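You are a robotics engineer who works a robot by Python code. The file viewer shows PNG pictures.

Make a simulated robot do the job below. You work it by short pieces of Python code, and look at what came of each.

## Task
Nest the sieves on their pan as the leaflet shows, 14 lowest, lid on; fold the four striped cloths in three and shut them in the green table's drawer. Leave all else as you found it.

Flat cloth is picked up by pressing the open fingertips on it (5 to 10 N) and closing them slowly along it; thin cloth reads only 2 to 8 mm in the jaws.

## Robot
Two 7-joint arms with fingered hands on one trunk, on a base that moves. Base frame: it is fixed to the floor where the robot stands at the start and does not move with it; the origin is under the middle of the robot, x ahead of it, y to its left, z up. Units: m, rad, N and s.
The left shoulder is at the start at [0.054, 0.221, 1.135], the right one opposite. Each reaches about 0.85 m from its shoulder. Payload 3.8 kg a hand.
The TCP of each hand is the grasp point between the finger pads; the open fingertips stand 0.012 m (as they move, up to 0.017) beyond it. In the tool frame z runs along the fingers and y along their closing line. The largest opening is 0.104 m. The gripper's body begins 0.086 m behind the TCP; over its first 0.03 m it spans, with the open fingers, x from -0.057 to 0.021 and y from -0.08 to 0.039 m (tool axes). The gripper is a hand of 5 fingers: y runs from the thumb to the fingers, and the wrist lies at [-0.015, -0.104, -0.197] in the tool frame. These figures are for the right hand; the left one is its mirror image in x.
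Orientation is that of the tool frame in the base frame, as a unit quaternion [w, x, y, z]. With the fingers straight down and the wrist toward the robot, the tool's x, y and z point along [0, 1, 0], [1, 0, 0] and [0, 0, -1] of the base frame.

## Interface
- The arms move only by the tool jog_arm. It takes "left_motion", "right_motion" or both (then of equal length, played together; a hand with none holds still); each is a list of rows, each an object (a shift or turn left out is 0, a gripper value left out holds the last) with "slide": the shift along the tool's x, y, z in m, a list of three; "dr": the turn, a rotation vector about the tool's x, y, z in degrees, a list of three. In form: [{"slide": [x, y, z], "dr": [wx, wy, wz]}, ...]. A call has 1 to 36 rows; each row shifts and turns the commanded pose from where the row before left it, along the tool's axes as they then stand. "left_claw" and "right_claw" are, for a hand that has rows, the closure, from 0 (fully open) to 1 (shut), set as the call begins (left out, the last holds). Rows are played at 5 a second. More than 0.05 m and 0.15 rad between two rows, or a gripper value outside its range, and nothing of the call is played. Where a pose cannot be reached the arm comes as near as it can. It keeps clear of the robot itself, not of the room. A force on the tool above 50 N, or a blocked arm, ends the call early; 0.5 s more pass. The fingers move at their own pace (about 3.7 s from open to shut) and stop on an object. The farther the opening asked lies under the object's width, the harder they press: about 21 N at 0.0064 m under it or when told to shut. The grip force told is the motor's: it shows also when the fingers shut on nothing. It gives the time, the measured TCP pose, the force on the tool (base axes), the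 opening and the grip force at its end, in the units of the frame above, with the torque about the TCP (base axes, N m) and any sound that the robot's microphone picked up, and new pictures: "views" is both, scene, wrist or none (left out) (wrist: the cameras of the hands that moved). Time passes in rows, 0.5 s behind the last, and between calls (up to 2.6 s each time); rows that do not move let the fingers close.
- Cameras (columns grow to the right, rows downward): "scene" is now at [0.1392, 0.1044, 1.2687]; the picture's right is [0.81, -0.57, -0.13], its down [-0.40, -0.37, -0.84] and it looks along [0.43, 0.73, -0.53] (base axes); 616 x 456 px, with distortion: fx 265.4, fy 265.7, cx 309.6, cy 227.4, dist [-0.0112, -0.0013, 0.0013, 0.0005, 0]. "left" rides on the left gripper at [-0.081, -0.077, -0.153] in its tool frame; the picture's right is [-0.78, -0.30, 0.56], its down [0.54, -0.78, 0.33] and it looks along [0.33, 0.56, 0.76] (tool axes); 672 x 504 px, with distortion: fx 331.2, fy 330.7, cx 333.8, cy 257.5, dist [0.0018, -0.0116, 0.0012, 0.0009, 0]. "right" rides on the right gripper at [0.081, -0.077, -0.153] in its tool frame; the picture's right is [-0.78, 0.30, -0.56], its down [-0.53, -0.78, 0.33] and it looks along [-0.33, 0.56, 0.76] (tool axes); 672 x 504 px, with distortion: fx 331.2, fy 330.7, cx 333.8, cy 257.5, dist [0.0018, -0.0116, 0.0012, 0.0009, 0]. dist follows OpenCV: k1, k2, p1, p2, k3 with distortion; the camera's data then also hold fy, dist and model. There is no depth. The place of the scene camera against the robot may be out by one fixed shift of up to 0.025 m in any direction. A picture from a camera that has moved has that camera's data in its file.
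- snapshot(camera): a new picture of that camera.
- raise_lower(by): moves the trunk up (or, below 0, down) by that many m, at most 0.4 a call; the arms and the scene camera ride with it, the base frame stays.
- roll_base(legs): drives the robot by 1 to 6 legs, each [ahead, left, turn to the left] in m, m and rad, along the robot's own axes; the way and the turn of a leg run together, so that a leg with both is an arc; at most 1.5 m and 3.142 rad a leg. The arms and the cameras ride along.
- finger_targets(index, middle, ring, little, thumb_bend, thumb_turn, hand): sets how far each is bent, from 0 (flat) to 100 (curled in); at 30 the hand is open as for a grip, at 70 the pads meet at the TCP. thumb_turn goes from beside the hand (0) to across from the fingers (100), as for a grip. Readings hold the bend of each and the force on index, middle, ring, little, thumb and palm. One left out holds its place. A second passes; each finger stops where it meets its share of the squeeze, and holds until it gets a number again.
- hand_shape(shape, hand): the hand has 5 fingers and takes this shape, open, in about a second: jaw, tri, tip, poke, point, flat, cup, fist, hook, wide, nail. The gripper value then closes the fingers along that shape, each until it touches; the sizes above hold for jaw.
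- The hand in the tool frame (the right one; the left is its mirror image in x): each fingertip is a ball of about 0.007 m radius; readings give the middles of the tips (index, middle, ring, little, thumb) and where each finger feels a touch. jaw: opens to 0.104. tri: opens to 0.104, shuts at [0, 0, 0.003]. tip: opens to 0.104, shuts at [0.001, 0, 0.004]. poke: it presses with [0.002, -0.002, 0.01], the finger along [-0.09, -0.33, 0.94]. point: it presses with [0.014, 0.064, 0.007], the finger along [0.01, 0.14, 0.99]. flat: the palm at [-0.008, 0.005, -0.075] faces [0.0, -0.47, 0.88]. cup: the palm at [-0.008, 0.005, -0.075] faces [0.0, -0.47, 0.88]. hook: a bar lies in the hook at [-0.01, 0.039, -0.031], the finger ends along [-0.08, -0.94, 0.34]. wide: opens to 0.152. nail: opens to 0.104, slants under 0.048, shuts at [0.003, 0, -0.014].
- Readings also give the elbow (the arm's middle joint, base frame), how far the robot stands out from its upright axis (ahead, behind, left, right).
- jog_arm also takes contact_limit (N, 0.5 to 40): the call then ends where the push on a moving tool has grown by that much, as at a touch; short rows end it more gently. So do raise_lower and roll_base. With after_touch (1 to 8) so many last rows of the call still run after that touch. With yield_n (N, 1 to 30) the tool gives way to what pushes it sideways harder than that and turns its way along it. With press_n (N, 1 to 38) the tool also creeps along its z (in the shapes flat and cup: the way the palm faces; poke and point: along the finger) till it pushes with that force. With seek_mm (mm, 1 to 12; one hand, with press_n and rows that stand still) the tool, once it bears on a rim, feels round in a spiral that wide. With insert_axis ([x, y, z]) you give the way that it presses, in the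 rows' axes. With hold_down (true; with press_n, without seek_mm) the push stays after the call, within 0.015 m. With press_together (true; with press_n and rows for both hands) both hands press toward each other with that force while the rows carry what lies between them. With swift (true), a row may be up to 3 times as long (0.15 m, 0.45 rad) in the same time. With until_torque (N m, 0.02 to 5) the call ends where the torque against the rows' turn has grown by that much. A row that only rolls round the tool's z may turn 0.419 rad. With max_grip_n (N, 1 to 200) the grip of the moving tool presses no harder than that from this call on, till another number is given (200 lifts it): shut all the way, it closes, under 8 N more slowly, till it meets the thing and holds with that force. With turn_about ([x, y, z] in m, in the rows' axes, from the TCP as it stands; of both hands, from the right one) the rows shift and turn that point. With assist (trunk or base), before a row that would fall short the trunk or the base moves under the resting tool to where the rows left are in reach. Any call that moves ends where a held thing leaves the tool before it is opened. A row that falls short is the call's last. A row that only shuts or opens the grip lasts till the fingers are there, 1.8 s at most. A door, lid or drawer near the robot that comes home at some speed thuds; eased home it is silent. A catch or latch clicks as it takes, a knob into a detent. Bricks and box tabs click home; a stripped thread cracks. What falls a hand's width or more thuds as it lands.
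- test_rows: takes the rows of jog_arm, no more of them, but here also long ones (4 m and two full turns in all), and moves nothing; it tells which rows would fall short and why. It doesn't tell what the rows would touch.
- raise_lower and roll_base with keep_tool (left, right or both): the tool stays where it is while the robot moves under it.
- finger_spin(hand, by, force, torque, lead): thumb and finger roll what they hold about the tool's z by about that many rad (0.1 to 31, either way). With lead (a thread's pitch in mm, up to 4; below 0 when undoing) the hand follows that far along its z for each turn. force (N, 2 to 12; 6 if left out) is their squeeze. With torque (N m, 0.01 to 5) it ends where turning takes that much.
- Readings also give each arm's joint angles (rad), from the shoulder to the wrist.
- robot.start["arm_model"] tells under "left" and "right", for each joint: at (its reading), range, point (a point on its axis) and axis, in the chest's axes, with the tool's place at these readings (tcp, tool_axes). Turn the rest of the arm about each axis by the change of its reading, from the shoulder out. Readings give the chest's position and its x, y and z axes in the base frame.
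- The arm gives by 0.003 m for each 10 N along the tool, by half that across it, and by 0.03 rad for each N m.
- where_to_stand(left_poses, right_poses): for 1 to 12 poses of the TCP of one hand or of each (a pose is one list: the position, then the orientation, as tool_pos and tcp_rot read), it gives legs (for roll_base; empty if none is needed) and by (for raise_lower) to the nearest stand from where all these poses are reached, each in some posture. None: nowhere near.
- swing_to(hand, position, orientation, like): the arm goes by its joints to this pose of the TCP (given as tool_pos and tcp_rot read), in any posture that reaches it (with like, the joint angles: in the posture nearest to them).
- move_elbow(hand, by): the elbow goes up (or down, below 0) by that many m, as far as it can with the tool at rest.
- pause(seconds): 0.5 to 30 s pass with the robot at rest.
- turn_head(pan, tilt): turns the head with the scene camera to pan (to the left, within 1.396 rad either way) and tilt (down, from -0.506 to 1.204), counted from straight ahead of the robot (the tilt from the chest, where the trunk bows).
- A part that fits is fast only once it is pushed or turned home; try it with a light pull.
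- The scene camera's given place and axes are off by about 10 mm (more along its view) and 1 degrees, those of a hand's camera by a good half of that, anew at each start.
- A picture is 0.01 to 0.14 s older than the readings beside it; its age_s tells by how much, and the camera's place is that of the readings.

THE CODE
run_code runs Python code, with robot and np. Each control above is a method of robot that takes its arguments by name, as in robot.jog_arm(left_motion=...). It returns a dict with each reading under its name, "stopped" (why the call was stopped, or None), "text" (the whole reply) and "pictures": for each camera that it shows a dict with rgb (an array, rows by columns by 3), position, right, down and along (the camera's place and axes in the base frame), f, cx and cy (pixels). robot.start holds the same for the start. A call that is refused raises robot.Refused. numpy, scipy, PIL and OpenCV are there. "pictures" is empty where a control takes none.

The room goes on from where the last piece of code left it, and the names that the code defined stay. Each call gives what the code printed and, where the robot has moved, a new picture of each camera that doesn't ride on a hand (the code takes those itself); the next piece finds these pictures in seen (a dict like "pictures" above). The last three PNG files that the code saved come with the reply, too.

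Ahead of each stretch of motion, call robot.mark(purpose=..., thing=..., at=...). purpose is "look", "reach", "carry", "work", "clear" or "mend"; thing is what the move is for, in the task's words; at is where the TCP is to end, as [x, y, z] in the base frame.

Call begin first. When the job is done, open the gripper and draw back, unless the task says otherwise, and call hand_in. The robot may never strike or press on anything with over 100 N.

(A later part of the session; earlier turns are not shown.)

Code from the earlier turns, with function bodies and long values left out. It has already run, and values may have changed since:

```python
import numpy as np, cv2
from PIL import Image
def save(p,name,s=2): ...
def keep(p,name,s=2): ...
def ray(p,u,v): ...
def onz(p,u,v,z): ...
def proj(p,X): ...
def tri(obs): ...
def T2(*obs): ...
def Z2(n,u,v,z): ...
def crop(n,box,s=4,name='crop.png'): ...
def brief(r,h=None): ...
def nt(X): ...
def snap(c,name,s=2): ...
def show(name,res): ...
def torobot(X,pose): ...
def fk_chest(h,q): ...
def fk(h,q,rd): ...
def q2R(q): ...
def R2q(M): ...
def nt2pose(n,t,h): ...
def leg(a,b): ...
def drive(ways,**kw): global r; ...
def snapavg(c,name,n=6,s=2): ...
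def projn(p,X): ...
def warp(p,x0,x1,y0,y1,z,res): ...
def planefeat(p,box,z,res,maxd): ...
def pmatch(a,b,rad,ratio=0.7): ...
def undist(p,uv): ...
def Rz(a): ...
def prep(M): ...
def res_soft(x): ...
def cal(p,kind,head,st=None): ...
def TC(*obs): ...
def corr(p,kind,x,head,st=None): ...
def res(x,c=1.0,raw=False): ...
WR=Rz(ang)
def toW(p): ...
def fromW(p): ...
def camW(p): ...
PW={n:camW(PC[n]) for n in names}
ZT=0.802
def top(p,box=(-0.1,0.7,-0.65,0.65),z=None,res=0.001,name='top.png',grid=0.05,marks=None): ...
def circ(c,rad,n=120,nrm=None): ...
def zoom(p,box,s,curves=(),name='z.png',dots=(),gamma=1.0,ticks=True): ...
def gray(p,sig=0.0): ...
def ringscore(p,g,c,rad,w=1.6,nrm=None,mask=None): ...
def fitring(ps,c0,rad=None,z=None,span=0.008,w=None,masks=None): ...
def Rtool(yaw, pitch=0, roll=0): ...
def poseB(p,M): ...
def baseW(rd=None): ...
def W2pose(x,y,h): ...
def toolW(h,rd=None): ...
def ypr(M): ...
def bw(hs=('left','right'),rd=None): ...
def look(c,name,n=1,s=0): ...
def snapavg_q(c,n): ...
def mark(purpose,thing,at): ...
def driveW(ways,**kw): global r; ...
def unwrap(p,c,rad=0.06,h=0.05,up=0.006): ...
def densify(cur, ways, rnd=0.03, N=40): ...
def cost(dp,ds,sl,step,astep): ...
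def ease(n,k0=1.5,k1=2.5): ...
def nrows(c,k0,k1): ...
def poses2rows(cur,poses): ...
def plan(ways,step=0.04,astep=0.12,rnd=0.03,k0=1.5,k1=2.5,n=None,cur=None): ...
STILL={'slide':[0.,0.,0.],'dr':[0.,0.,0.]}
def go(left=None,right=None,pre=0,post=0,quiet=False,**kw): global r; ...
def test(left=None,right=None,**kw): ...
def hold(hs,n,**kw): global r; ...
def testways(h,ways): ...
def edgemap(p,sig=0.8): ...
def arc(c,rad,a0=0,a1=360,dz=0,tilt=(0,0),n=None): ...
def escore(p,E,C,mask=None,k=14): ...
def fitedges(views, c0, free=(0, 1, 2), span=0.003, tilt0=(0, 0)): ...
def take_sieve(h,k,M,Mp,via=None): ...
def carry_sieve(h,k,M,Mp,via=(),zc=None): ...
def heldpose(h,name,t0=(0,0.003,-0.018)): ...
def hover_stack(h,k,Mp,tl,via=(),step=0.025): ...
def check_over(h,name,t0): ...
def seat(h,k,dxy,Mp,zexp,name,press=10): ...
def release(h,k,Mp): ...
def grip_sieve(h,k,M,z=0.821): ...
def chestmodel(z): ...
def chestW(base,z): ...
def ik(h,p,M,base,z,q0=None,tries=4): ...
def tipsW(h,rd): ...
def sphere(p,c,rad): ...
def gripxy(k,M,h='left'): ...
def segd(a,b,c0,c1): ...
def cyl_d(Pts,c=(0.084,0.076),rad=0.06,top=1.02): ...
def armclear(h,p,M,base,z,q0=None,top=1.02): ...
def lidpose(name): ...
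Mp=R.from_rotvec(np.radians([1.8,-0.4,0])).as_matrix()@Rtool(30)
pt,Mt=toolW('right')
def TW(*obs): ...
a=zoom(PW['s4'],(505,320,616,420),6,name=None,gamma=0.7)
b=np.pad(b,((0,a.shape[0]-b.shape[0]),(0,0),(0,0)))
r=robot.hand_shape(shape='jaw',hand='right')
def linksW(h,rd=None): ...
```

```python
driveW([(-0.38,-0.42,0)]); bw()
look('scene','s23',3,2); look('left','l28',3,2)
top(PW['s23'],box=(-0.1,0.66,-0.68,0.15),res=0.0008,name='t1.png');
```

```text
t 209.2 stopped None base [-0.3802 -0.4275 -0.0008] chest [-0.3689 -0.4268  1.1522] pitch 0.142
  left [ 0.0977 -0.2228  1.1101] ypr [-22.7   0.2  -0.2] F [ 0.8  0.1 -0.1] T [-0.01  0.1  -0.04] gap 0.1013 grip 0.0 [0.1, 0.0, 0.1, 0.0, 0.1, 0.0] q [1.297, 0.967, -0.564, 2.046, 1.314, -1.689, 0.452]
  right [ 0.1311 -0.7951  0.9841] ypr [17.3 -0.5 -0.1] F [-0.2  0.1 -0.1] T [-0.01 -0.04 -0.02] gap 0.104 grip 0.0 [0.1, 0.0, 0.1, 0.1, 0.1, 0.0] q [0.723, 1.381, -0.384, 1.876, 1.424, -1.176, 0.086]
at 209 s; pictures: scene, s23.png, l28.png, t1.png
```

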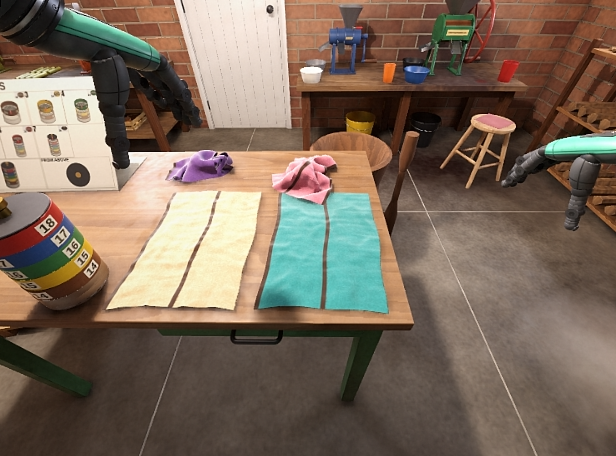

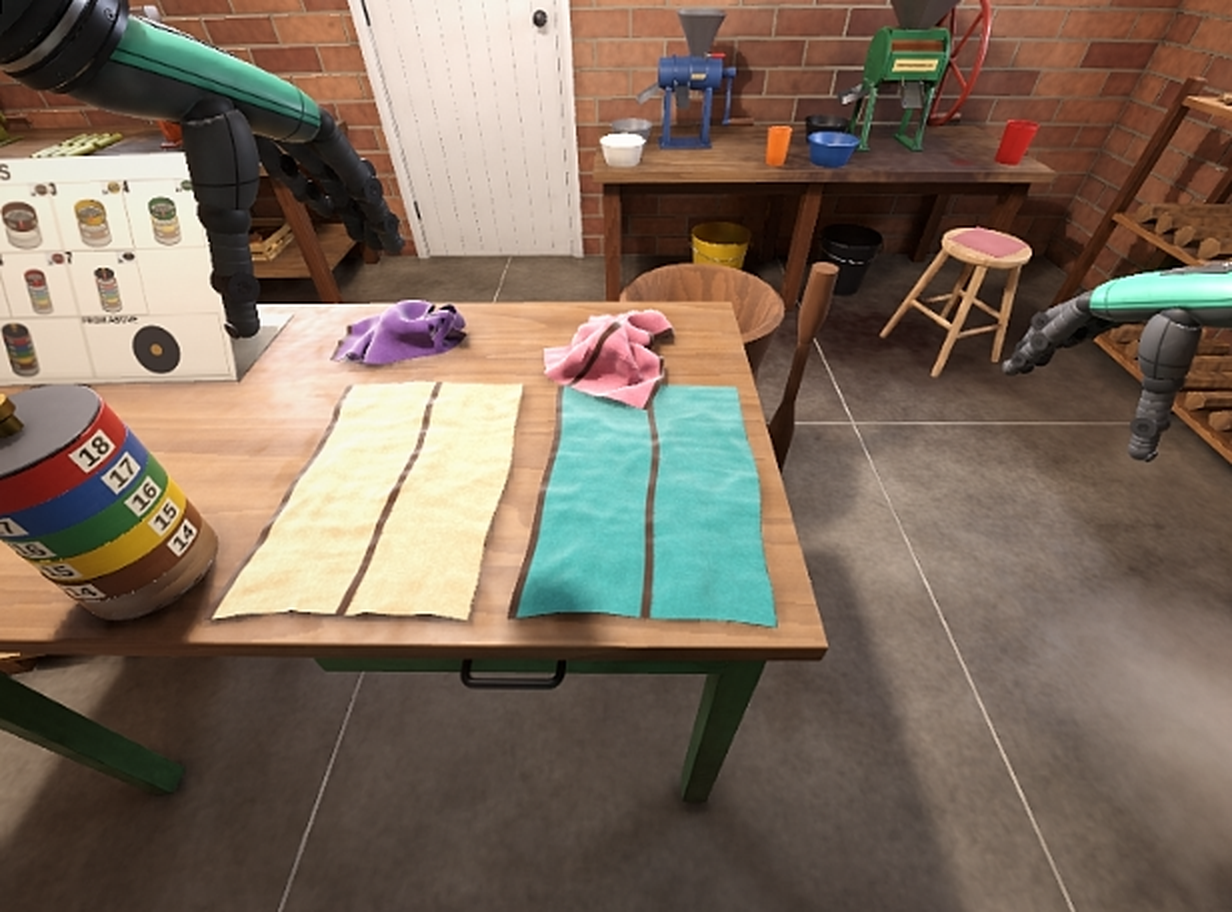

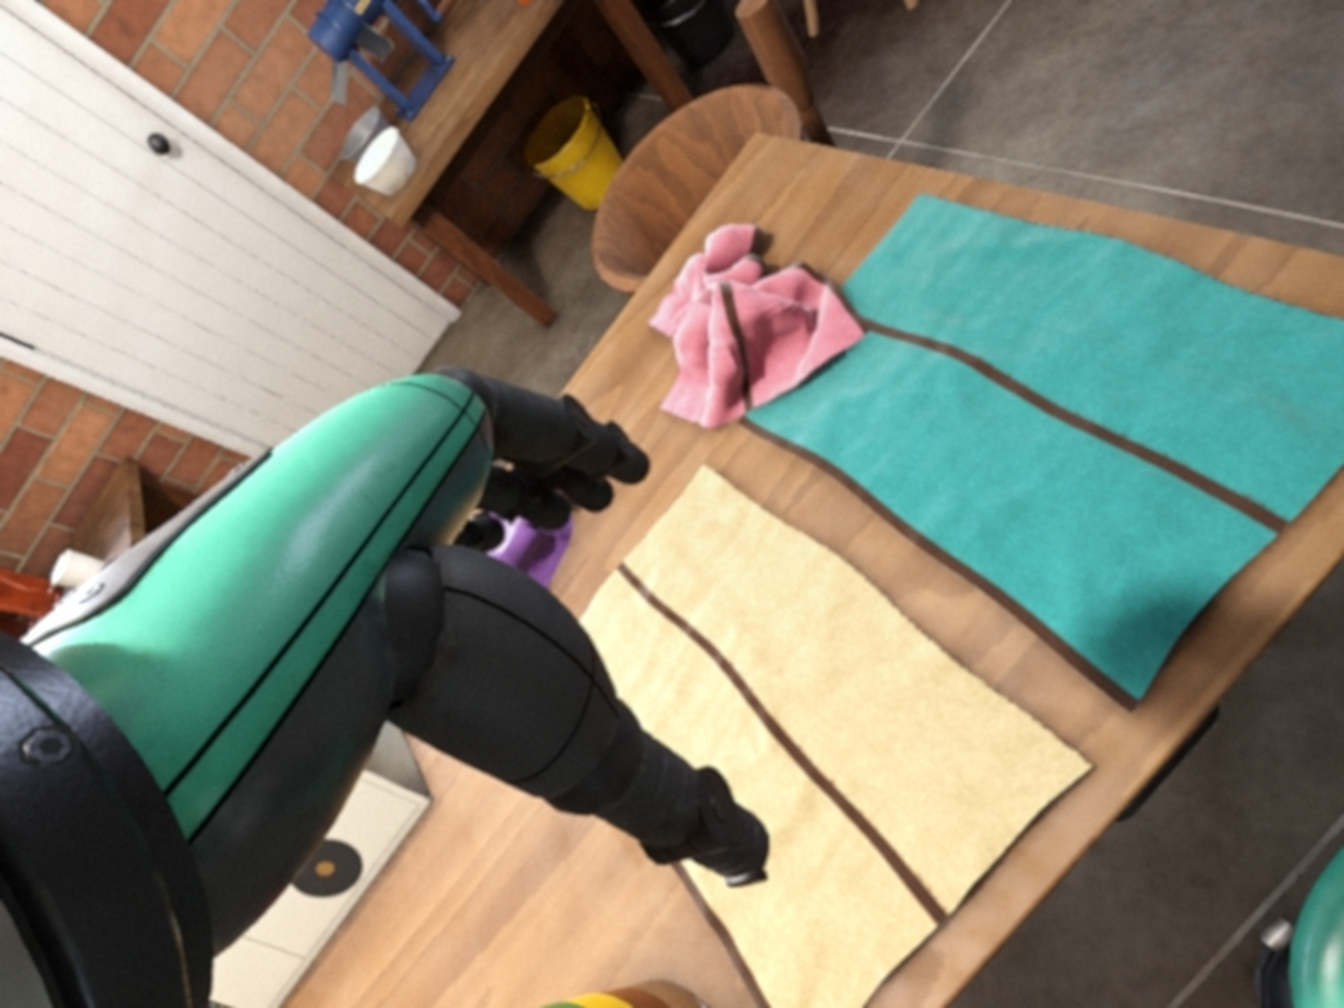

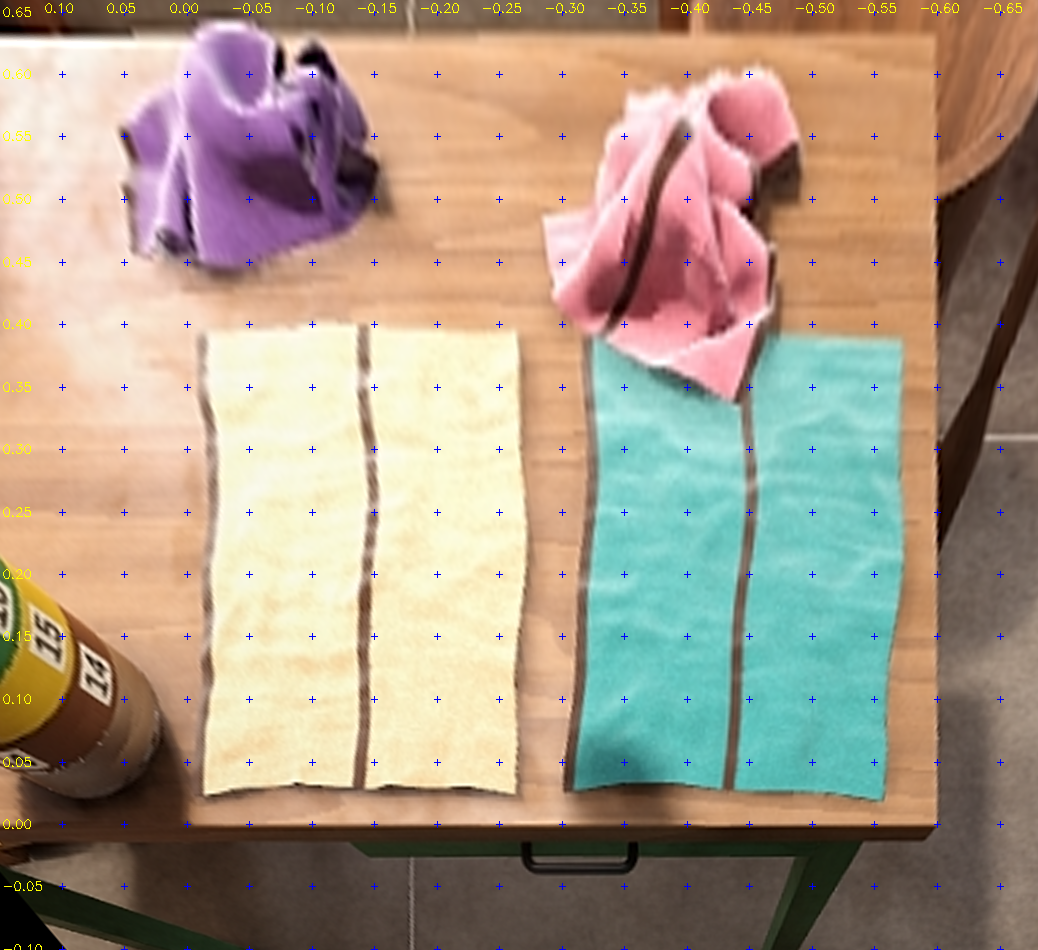

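```python
OFF={'left':np.array([0.003,0.,-0.006]),'right':np.array([0.0055,-0.003,-0.001])}
def T(h,p,M): return (np.array(p,float)-M@OFF[h],M)       # told pose for a wanted true TCP pose
def real(h,rd=None):
    p,M=toolW(h,rd); return p+M@OFF[h]
ML,MR=Rtool(-20),Rtool(20)
gl,gr=np.array([0.056,-0.332]),np.array([0.049,-0.530])
mark('reach','teal cloth',[*gl,0.81])
WL=[T('left',[0.07,-0.31,0.93],ML),T('left',[*gl,0.84],ML)]; WRr=[T('right',[0.06,-0.56,0.92],MR),T('right',[*gr,0.84],MR)]
o=test(left=WL,right=WRr)
go(left=WL,right=WRr,left_claw=0.65,right_claw=0.65,rnd=0.06,step=0.035)
print(r['left_fingertips'],r['right_fingertips']); print(toW(r['left_elbow']),toW(r['right_elbow']))
def tipview(h,name,box=None,s=3,extra=(),zt=None):
    p=look(h,name,2,0); pr,Mx=real(h),toolW(h)[1]; tp=np.array(r[h+'_fingertips'])@Mx.T+pr
    zt=ZT+0.002 if zt is None else zt
    return zoom(p,box or ((200,220,420,480) if h=='right' else (250,220,470,480)),s,[arc([*tp[i][:2],zt],0.005,n=24) for i in (0,1,2,4)]+list(extra),name=None,gamma=0.75)
def both(n,**kw): Image.fromarray(np.hstack([tipview('left','l'+n,**kw),tipview('right','r'+n,**kw)])).save('z1.png')
both('29')
```

```text
10 rows: every row is in reach
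left fingertips at the last pose, as now bent (base frame): [[0.736, 0.992, 0.833], [0.734, 0.975, 0.831], [0.731, 0.959, 0.835], [0.736, 0.943, 0.852], [0.853, 0.976, 0.833]]
right fingertips at the last pose, as now bent (base frame): [[0.697, 1.135, 0.836], [0.688, 1.149, 0.835], [0.678, 1.162, 0.839], [0.672, 1.176, 0.857], [0.791, 1.209, 0.837]]
t 212.0 stopped None base [-0.3803 -0.4277 -0.0008] chest [-0.3692 -0.428   1.1528] pitch 0.141
  left [ 0.0554 -0.3358  0.8339] ypr [-20.1   0.1   0.2] F [ 0.8 -0.  -0.1] T [-0.    0.1  -0.03] gap 0.0381 grip 0.0 [0.1, 0.0, 0.0, 0.0, 0.0, 0.1] q [0.773, 0.869, -0.993, 2.244, 0.539, -1.295, 0.822]
  right [ 0.053  -0.535   0.8391] ypr [20.   0.1 -0.1] F [0.1 0.1 0.1] T [-0.02  0.01  0.  ] gap 0.0374 grip 0.0 [0.0, 0.1, 0.0, 0.1, 0.0, 0.0] q [0.644, 0.873, -0.84, 2.272, 0.546, -1.318, 0.74]
  >> left joints allow a turn about the tool's z of: [3.84, -0.873]
  >> right joints allow a turn about the tool's z of: [0.873, -3.84]
[[-0.0052, 0.0256, 0.0042], [0.0115, 0.025, 0.0041], [0.0276, 0.0245, -0.0004], [0.0424, 0.0281, -0.0122], [0.0, -0.0257, 0.0024]] [[0.0065, 0.0255, 0.0038], [-0.0105, 0.0264, 0.0036], [-0.028, 0.0261, 0.0002], [-0.0425, 0.0281, -0.0116], [-0.0008, -0.0263, 0.0038]]
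[-0.1944 -0.0002  0.9902] [-0.2133 -0.8579  0.978 ]
at 212 s; pictures: scene, z1.png
```

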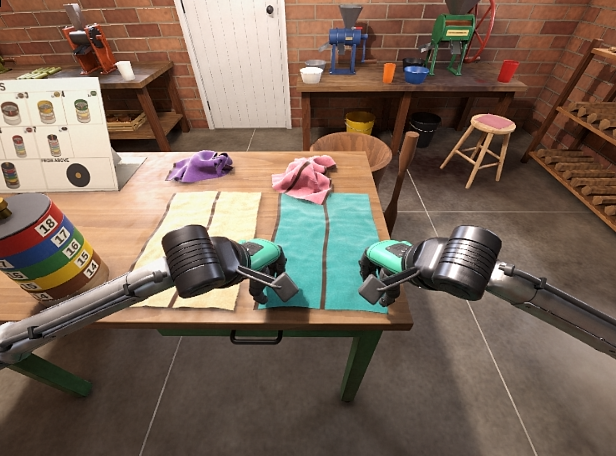

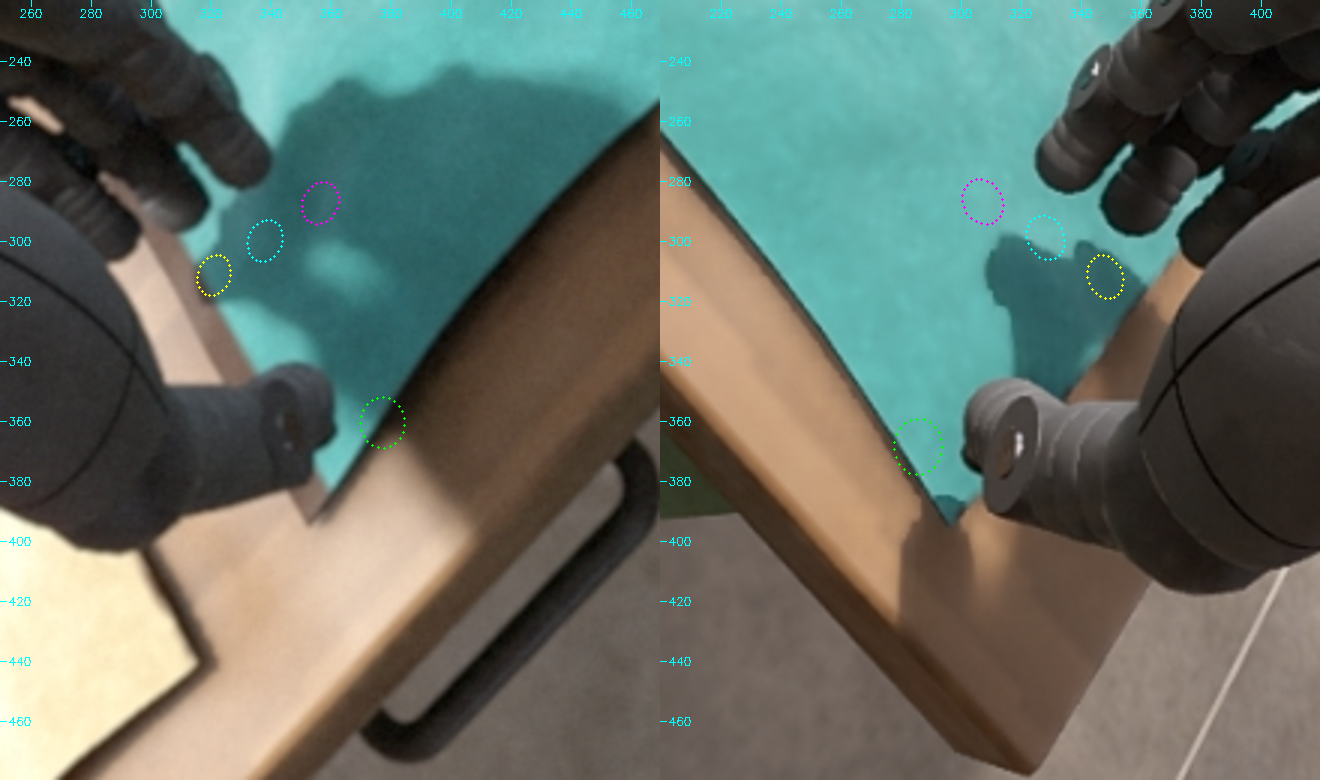

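```python
gl=gl+[0.005,0]; gr=gr+[0.001,0]
go(left=[T('left',[*gl,0.818],ML)],right=[T('right',[*gr,0.818],MR)],step=0.012,quiet=True)
hold(['left','right'],4,press_n=6)
hold(['left','right'],8,press_n=6,left_claw=1,right_claw=1)
print(r['left_fingertips'],r['right_fingertips']); both('30')
```

```text
t 214.4 stopped None base [-0.3803 -0.4277 -0.0008] chest [-0.3699 -0.428   1.1528] pitch 0.14
  left [ 0.061  -0.3355  0.8102] ypr [-20.2   0.3  -0.4] F [ 2.2 -0.3  5.1] T [-0.04 -0.03 -0.01] gap 0.0323 grip 2.7 [0.0, 0.2, 0.0, 0.0, 0.1, 0.0] q [0.738, 0.86, -1.009, 2.187, 0.503, -1.223, 0.812]
  right [ 0.0551 -0.5334  0.8154] ypr [20.   0.2 -0.2] F [-0.4 -0.2  7.2] T [-0.01  0.03  0.02] gap 0.0377 grip 0.0 [0.1, 0.0, 0.0, 0.0, 0.0, 0.0] q [0.609, 0.86, -0.866, 2.229, 0.492, -1.26, 0.738]
  >> left_mean force: [-0.8, -0.41, 4.6]
  >> right_mean force: [-0.04, 0.05, 4.87]
  >> left joints allow a turn about the tool's z of: [3.84, -1.047]
  >> right joints allow a turn about the tool's z of: [1.047, -3.84]
t 218.1 stopped None base [-0.3803 -0.4277 -0.0008] chest [-0.3699 -0.428   1.1528] pitch 0.14
  left [ 0.0602 -0.336   0.8098] ypr [-20.2   0.2  -0.5] F [ 1.5 -2.6  5.1] T [-0.06  0.06 -0.03] gap 0.0085 grip 10.9 [0.0, 0.0, 0.0, 0.0, 0.0, 0.1] q [0.737, 0.86, -1.007, 2.19, 0.503, -1.222, 0.813]
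  right [ 0.0552 -0.533   0.8173] ypr [20.1  0.4  0.6] F [0.3 1.9 6. ] T [0.07 0.03 0.  ] gap 0.0 grip 20.9 [0.1, 0.0, 0.0, 0.0, 0.0, 0.0] q [0.606, 0.866, -0.859, 2.232, 0.503, -1.25, 0.738]
  >> left_mean force: [-1.87, 1.17, 6.28]
  >> right_mean force: [-0.06, -1.76, 5.79]
  >> left joints allow a turn about the tool's z of: [3.84, -1.047]
  >> right joints allow a turn about the tool's z of: [1.047, -3.84]
[[-0.0065, 0.0098, 0.0031], [0.0106, 0.0085, 0.0023], [0.0279, 0.006, -0.0003], [0.0429, 0.0084, -0.012], [-0.0022, -0.0043, -0.0002]] [[0.0055, 0.0054, 0.0051], [-0.0132, 0.0022, 0.0037], [-0.0278, -0.0007, 0.0016], [-0.0435, 0.002, -0.0117], [-0.0008, -0.0076, 0.004]]
at 218 s; pictures: scene, z1.png
```

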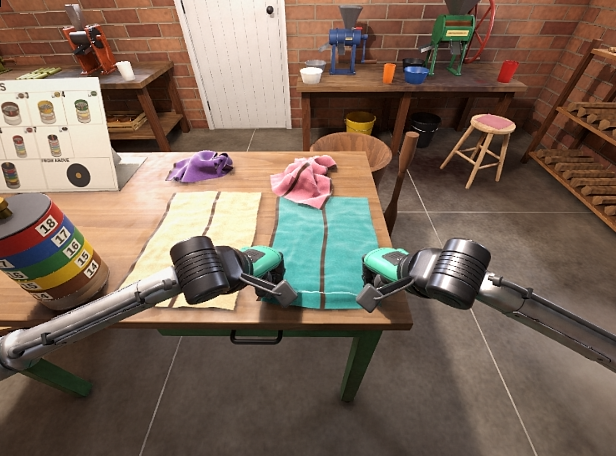

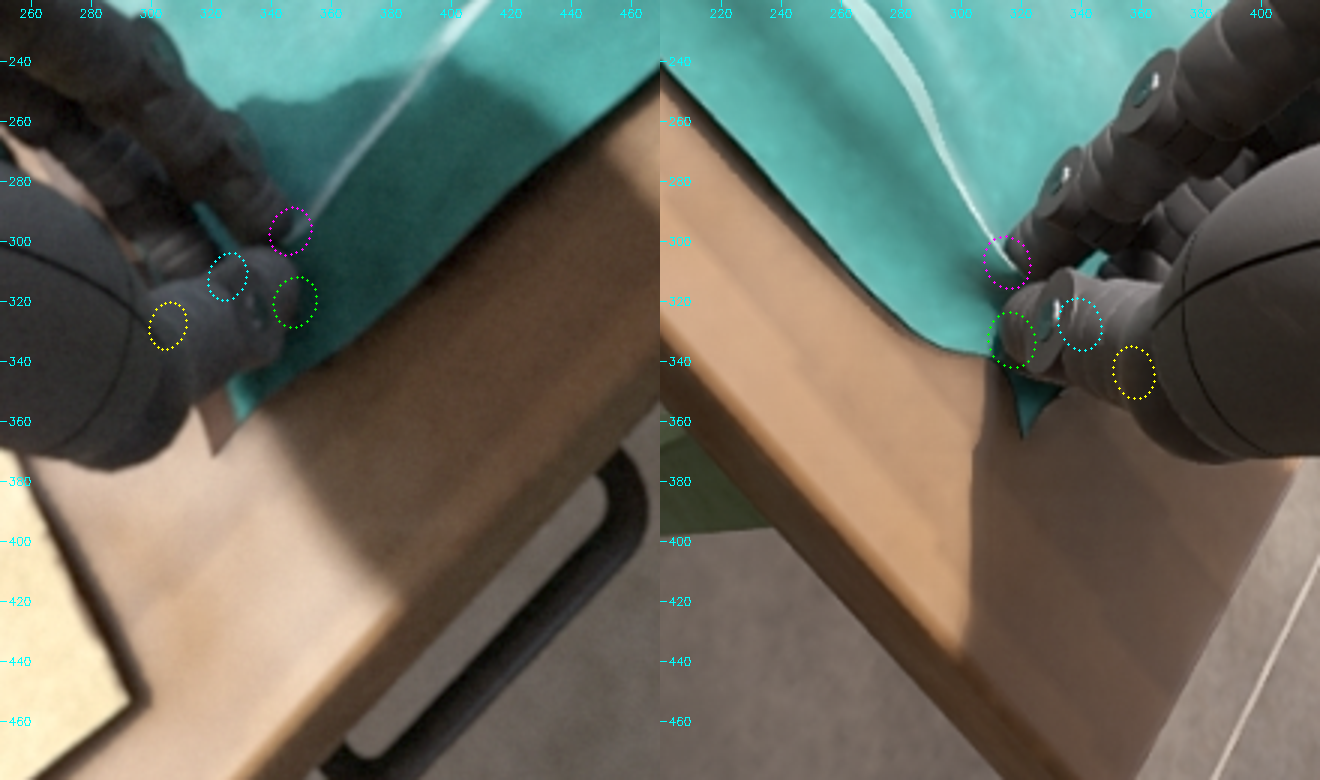

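```python
mark('work','teal cloth',[-0.01,-0.43,0.84])
al,ar=real('left'),real('right')
go(left=[T('left',al+[-0.005,0.001,0.02],ML),T('left',al+[-0.065,0.006,0.03],ML)],right=[T('right',ar+[-0.005,0.001,0.02],MR),T('right',[al[0]-0.065,ar[1]+0.006,al[2]+0.03],MR)],step=0.015,rnd=0.015,max_grip_n=200)
both('31',zt=0.83); look('scene','s24',3,2); top(PW['s24'],box=(-0.1,0.66,-0.68,0.15),res=0.0008,name='t1.png');
```

```text
t 219.3 stopped stopped in row 5 (left hand): the held thing left the tool; the commanded pose is now the measured one base [-0.3803 -0.4277 -0.0008] chest [-0.3698 -0.4279  1.1528] pitch 0.14
  left [ 0.0153 -0.3307  0.8334] ypr [-19.7  -0.    0.2] F [ 0.8 -0.1 -0.1] T [ 0.02  0.1  -0.03] gap 0.0 grip 7.2 [0.0, 0.0, 0.0, 0.0, 0.0, 0.0] q [0.693, 0.942, -0.986, 2.377, 0.483, -1.316, 0.888]
  right [ 0.0178 -0.53    0.8386] ypr [20.1 -0.4 -0.3] F [ 0.5 -0.1  0.1] T [0.02 0.05 0.02] gap 0.0 grip 21.5 [0.0, 0.0, 0.0, 0.0, 0.1, 0.0] q [0.585, 0.902, -0.848, 2.381, 0.49, -1.36, 0.798]
  >> left joints allow a turn about the tool's z of: [4.014, -0.873]
  >> right joints allow a turn about the tool's z of: [0.873, -4.014]
  >> stopped in row 5 (left hand): the held thing left the tool; the commanded pose is now the measured one
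at 219 s; pictures: scene, z1.png, s24.png, t1.png
```

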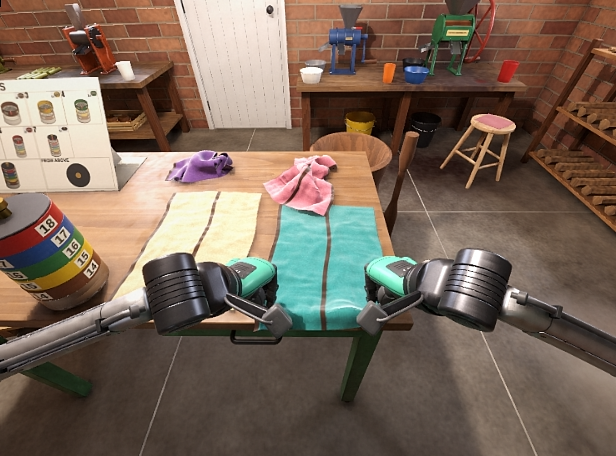

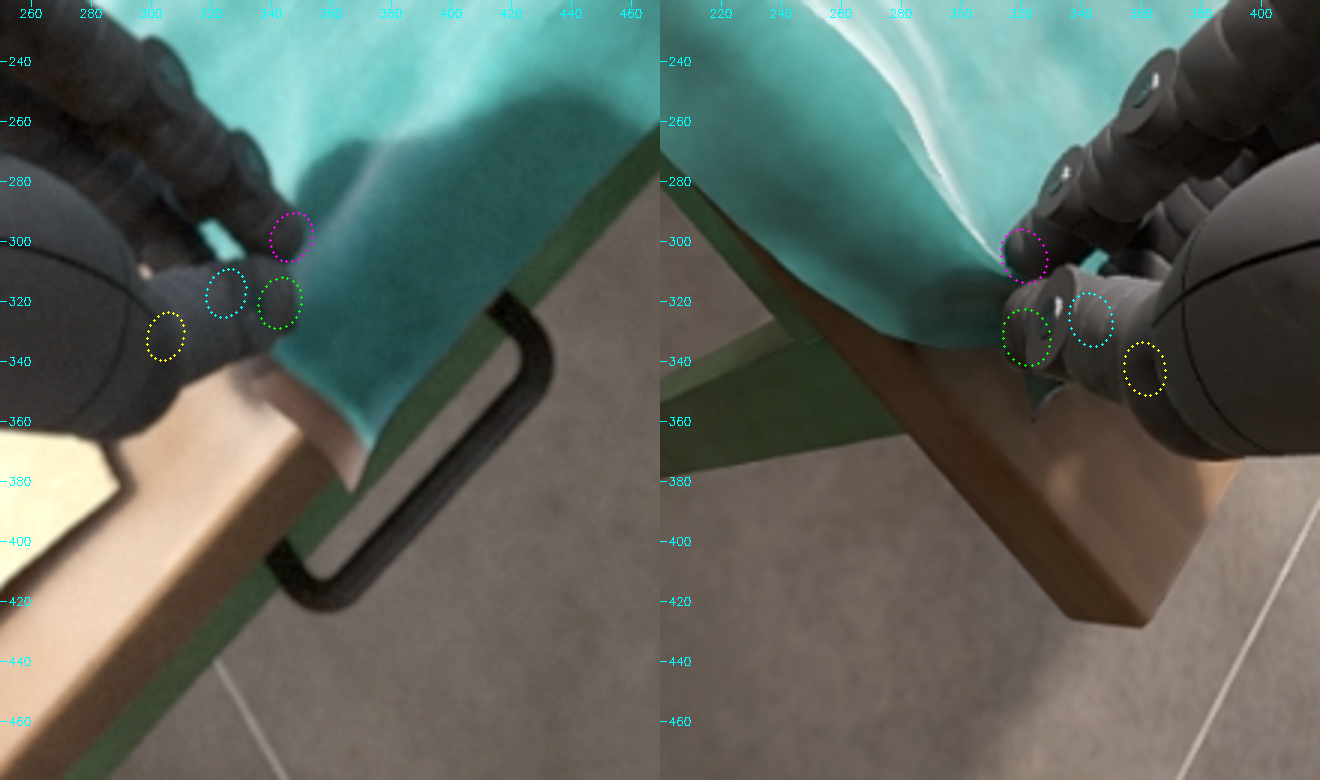

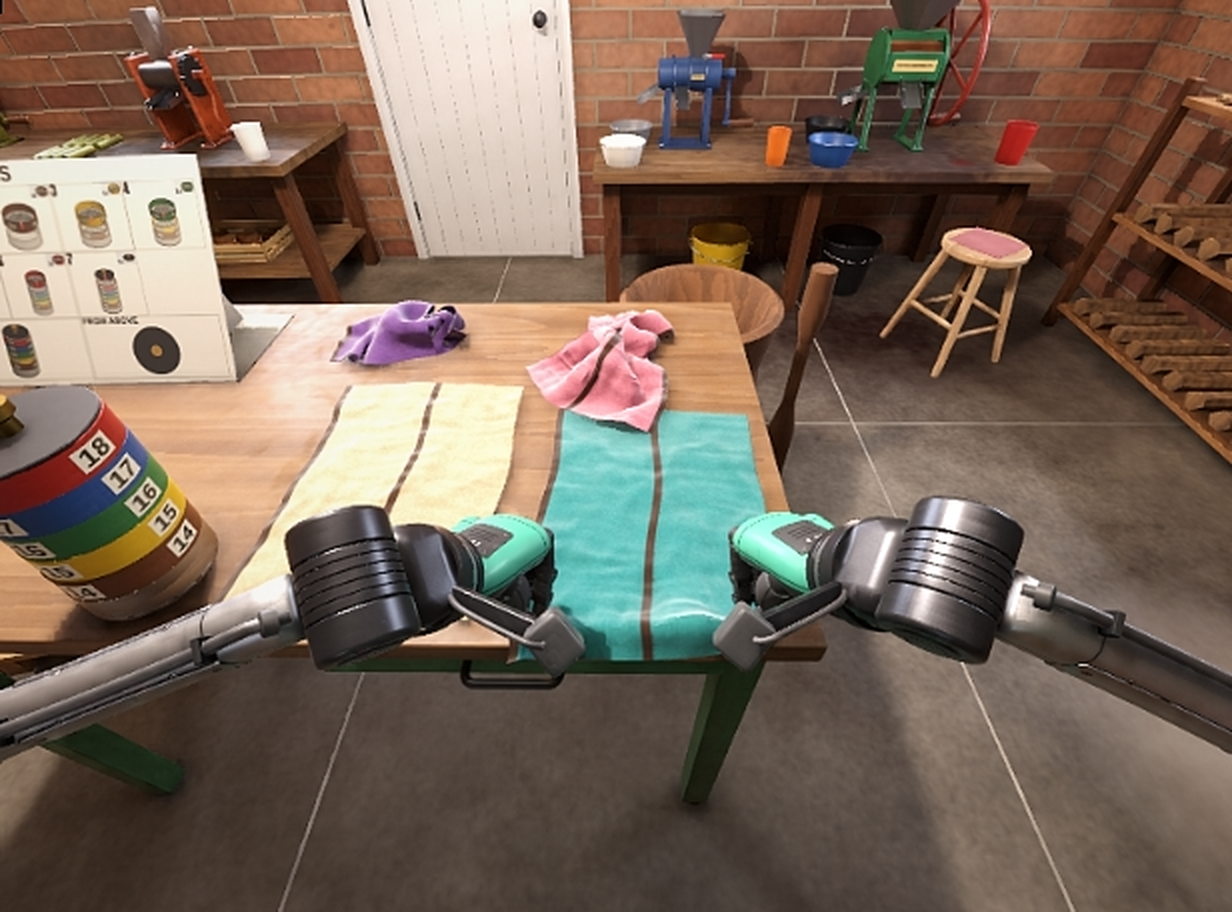

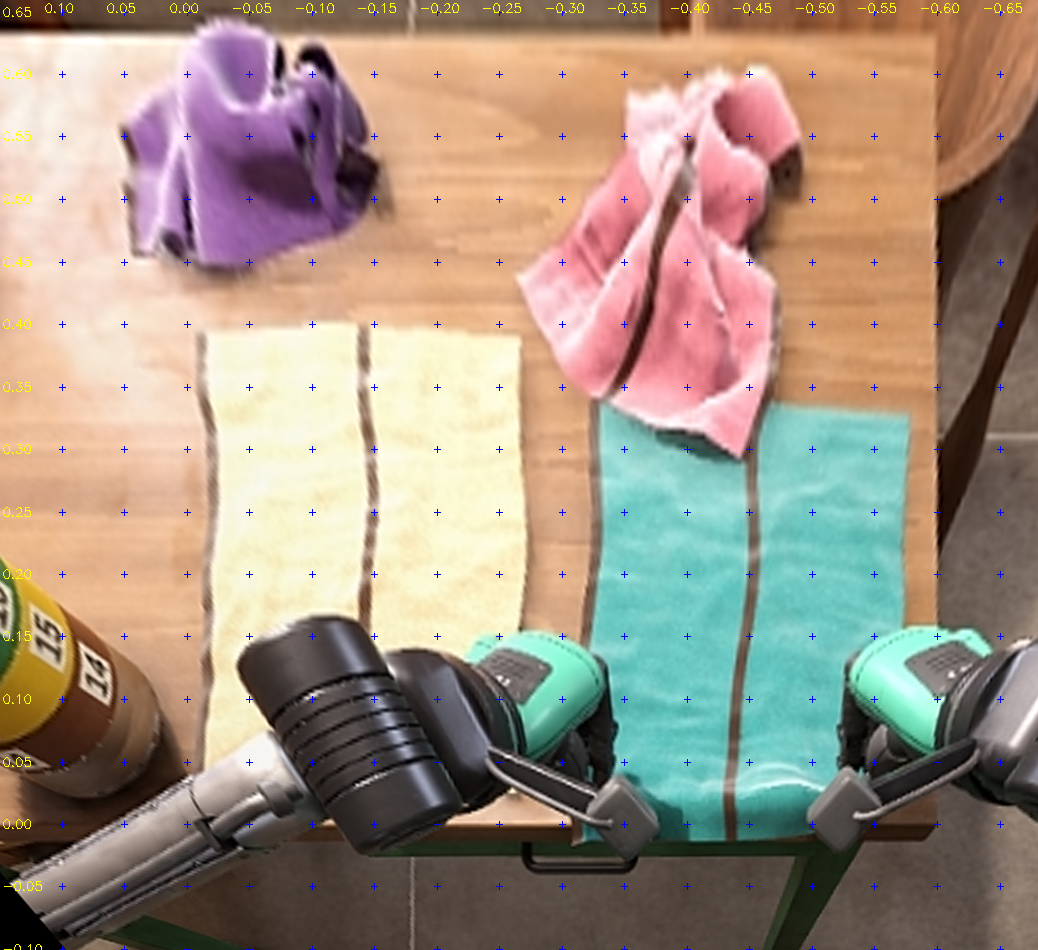

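```python
top(PW['l31'],box=(-0.05,0.15,-0.45,-0.25),res=0.0003,grid=0.02,name='t1.png')
ML=Rtool(-42); gl=np.array([0.026,-0.337])
mark('mend','teal cloth',[*gl,0.81])
go(left=[T('left',[*gl,0.836],ML)],left_claw=0.64,post=3,quiet=True)
Image.fromarray(tipview('left','l32')).save('z1.png'); print(r['left_finger_gap'])
```

```text
0.0357
at 221 s; pictures: scene, t1.png, z1.png
```

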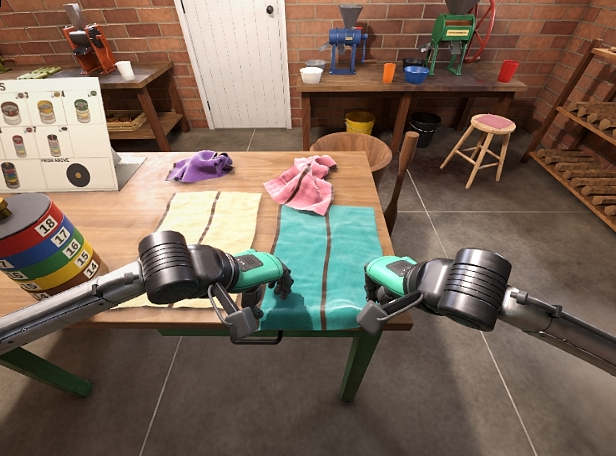

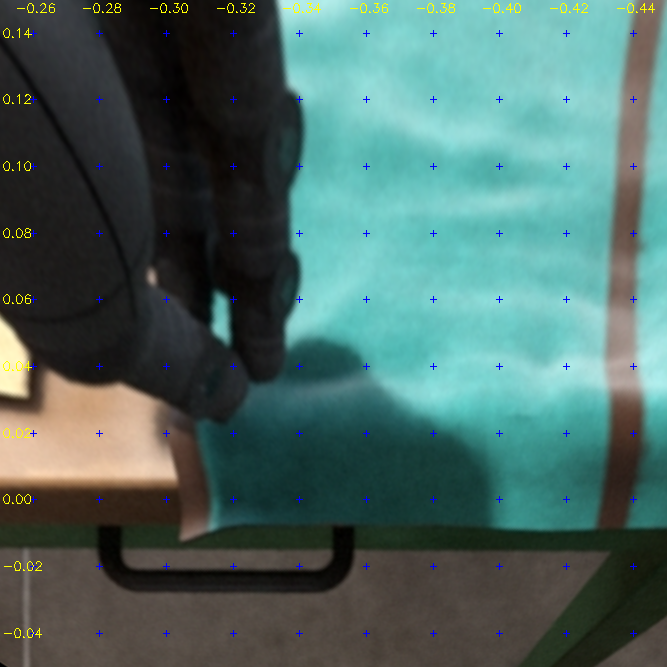

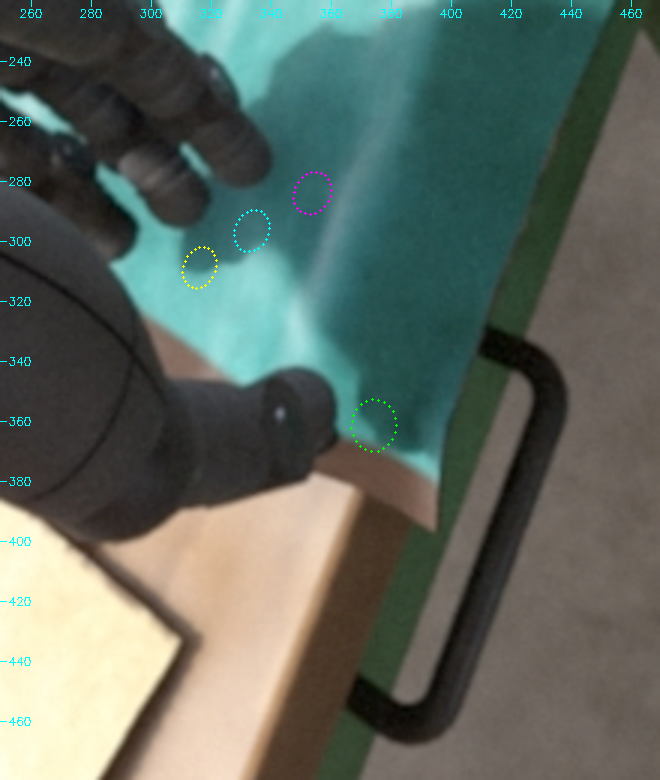

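```python
gl=gl+[0.006,0.001]
go(left=[T('left',[*gl,0.819],ML)],step=0.012,quiet=True)
hold('left',3,press_n=6)
hold('left',8,press_n=6,left_claw=1); print(r['left_fingertips'])
al,ar=real('left'),real('right')
go(left=[T('left',al+[0,0,0.022],ML)],step=0.012)
both('33',zt=0.83)
```

```text
t 223.3 stopped None base [-0.3803 -0.4277 -0.0008] chest [-0.3696 -0.428   1.1527] pitch 0.14
  left [ 0.0299 -0.3388  0.81  ] ypr [-42.1   0.3  -0. ] F [ 0.4 -0.3  5.4] T [ 0.03  0.14 -0.05] gap 0.0391 grip 0.1 [0.0, 0.1, 0.0, 0.0, 0.0, 0.0] q [0.737, 0.976, -1.012, 2.229, 0.754, -1.025, 0.41]
  >> left_mean force: [-0.36, -0.19, 3.74]
  >> right_mean force: [-0.12, -0.07, -0.03]
  >> left joints allow a turn about the tool's z of: [3.491, -1.396]
t 227.0 stopped None base [-0.3803 -0.4277 -0.0008] chest [-0.3695 -0.428   1.1527] pitch 0.14
  left [ 0.0299 -0.3386  0.8095] ypr [-42.1   0.2   0.1] F [-0.  -0.5  4.7] T [ 0.03  0.08 -0.04] gap 0.0 grip 21.1 [0.0, 0.0, 0.0, 0.1, 0.0, 0.1] q [0.735, 0.976, -1.012, 2.229, 0.752, -1.023, 0.41]
  >> left_mean force: [-0.02, 0.28, 4.24]
  >> right_mean force: [-0.17, 0.0, 0.0]
  >> left joints allow a turn about the tool's z of: [3.491, -1.396]
[[-0.0077, 0.0011, 0.0042], [0.0116, -0.0007, 0.0031], [0.0278, 0.0, 0.0007], [0.0426, 0.0012, -0.0117], [0.0026, 0.0056, 0.0012]]
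t 228.3 stopped None base [-0.3803 -0.4277 -0.0008] chest [-0.369  -0.4279  1.1527] pitch 0.141
  left [ 0.0301 -0.3387  0.829 ] ypr [-42.1  -0.3  -0.3] F [ 0.5 -0.  -0.1] T [-0.01  0.05 -0.03] gap 0.0 grip 3.0 [0.1, 0.0, 0.0, 0.0, 0.0, 0.0] q [0.768, 0.979, -0.986, 2.253, 0.806, -1.073, 0.412]
  >> left joints allow a turn about the tool's z of: [3.491, -1.222]
at 228 s; pictures: scene, z1.png
```

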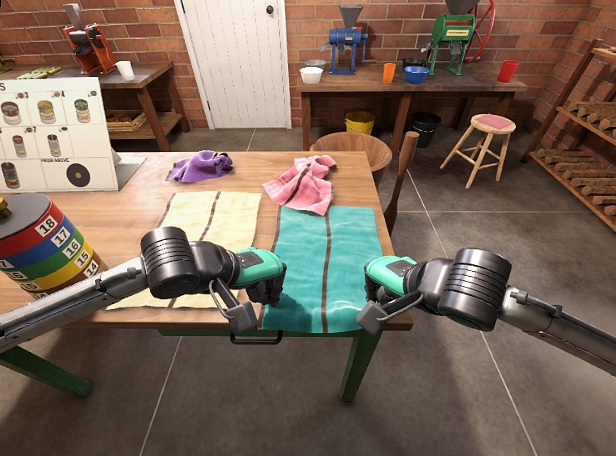

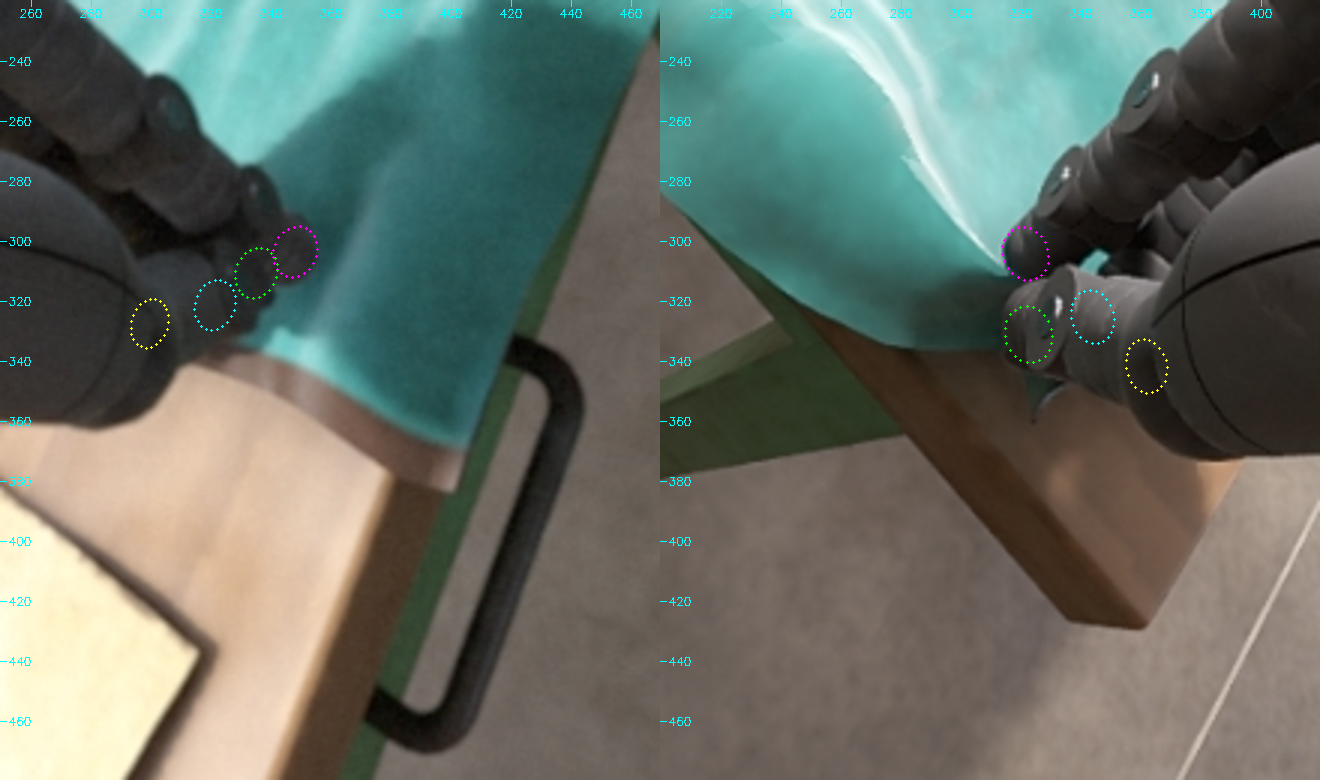

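```python
ML=Rtool(-20); gl=np.array([0.041,-0.339])
go(left=[T('left',[*gl,0.835],ML)],left_claw=0.55,post=4,quiet=True)
Image.fromarray(tipview('left','l34')).save('z1.png'); print(r['left_finger_gap'],r['left_fingertips'])
FT0={}
def tare(hs):
    for h in hs: FT0[h]=(np.array(r[h+'_ft_force'])@WR,np.array(r[h+'_torque'])@WR)
def cop(h):
    F=np.array(r[h+'_ft_force'])@WR-FT0[h][0]; Tq=np.array(r[h+'_torque'])@WR-FT0[h][1]; Mx=toolW(h)[1]
    Tq=Tq-np.cross([0,0,-0.011],[F[0],F[1],0]); c=np.array([-Tq[1]/F[2],Tq[0]/F[2],0]); t=Mx.T@c
    print(h,'F',F,'centre of pressure in tool x,y (mm)',np.round(t[:2]*1000,1),'gap',r[h+'_finger_gap']); return t
go(left=[T('left',[*gl,0.821],ML)],step=0.012,quiet=True); tare(['left'])
hold('left',5,press_n=9); cop('left'); print(r['left_fingertips'])
```

```text
0.0473 [[-0.0064, 0.0301, 0.0043], [0.0118, 0.0309, 0.004], [0.0281, 0.0307, 0.0], [0.0428, 0.0325, -0.0117], [-0.0001, -0.0322, 0.0033]]
t 232.9 stopped None base [-0.3803 -0.4277 -0.0008] chest [-0.3699 -0.4282  1.1529] pitch 0.14
  left [ 0.0401 -0.3423  0.8109] ypr [-19.9  -0.1   0.2] F [ 0.6 -0.3  9.4] T [0.11 0.32 0.01] gap 0.0462 grip 0.0 [0.1, 0.0, 0.0, 0.0, 0.1, 0.1] q [0.693, 0.848, -1.002, 2.25, 0.447, -1.285, 0.84]
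  >> left_mean force: [-0.56, -0.42, 7.02]
  >> right_mean force: [-0.07, 0.08, 0.1]
  >> left joints allow a turn about the tool's z of: [3.84, -0.873]
left F [ 0.0698 -0.123   9.5   ] centre of pressure in tool x,y (mm) [  0.1 -27.6] gap 0.0462
[[-0.0064, 0.0301, 0.0043], [0.0118, 0.0316, 0.0042], [0.0281, 0.0307, 0.0], [0.0428, 0.0325, -0.0117], [-0.0001, -0.0322, 0.0033]]
at 233 s; pictures: scene, z1.png
```

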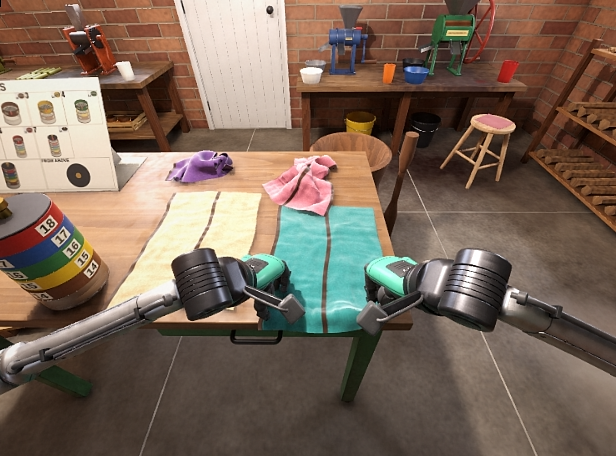

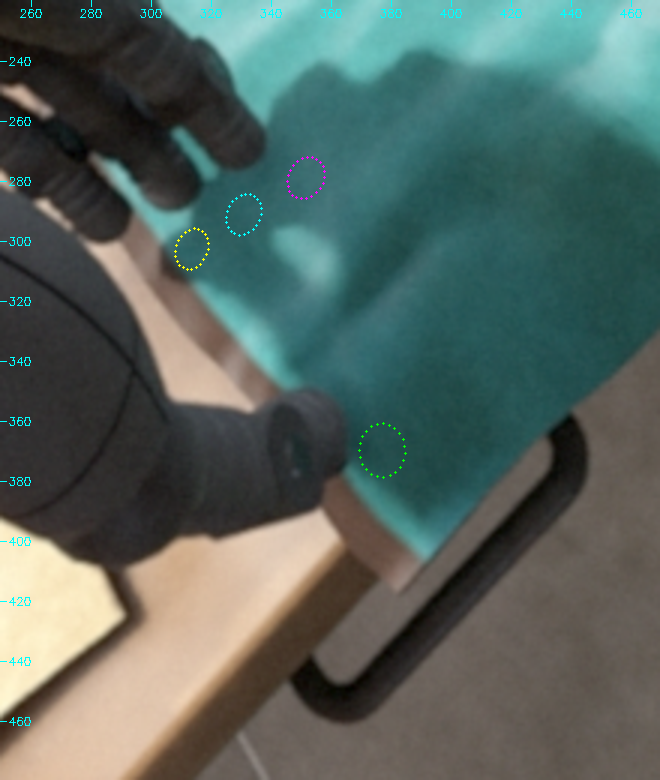

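```python
def tip(d,n=3,press=9,**kw):
    global r
    r=robot.jog_arm(**{h+'_motion':[{'slide':[0,0,0],'dr':[-v/2,0,0]}]*2+[STILL]*(n-2) for h,v in d.items()},press_n=press,**kw)
    return {h:cop(h) for h in d}
tip({'left':-1.5}); bw('left')
```

```text
left F [-0.5387 -1.1999  7.7   ] centre of pressure in tool x,y (mm) [-1.8 35.6] gap 0.0473
t 233.9 stopped None base [-0.3803 -0.4277 -0.0008] chest [-0.37   -0.4281  1.1529] pitch 0.14
  left [ 0.0409 -0.3425  0.8107] ypr [-20.1  -0.8   0.3] F [ 0.  -1.4  7.6] T [-0.1  -0.17 -0.06] gap 0.0473 grip 0.1 [0.1, 0.0, 0.0, 0.0, 0.0, 0.1] q [0.7, 0.843, -1.0, 2.241, 0.464, -1.292, 0.829]
  >> left joints allow a turn about the tool's z of: [3.84, -0.873]
at 234 s; pictures: scene
```

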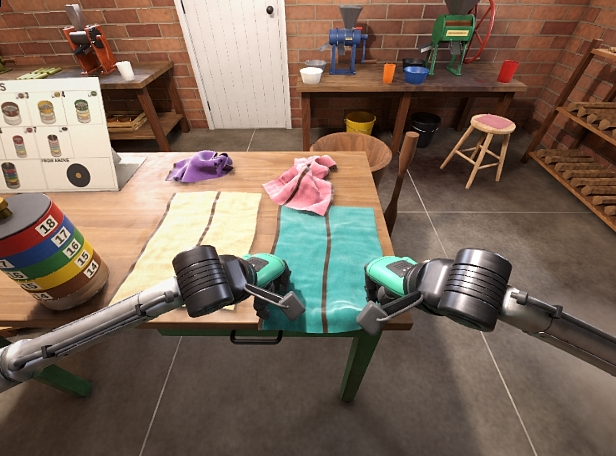

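```python
tip({'left':0.7})
hold('left',9,press_n=9,left_claw=1); cop('left'); print(r['left_fingertips'])
both('35')
```

```text
left F [-0.9539  0.6783  8.4   ] centre of pressure in tool x,y (mm) [ 0.4 27.7] gap 0.0462
t 239.0 stopped None base [-0.3803 -0.4277 -0.0008] chest [-0.3703 -0.428   1.1529] pitch 0.14
  left [ 0.0403 -0.3423  0.811 ] ypr [-19.9  -0.4   0.1] F [-0.  -0.5  9.7] T [-0.    0.07 -0.03] gap 0.0 grip 21.0 [0.0, 0.0, 0.0, 0.0, 0.0, 0.1] q [0.693, 0.846, -0.998, 2.246, 0.457, -1.285, 0.834]
  >> left_mean force: [0.23, 0.2, 8.69]
  >> right_mean force: [-0.01, -0.14, 0.08]
  >> left joints allow a turn about the tool's z of: [3.84, -0.873]
left F [-0.615  -0.3489  9.8   ] centre of pressure in tool x,y (mm) [-1.4  1.7] gap 0.0
[[-0.0063, 0.0055, 0.0049], [0.0108, 0.0054, 0.0035], [0.0271, 0.0002, 0.0003], [0.0423, 0.0012, -0.0113], [0.0001, -0.0073, 0.0034]]
at 239 s; pictures: scene, z1.png
```

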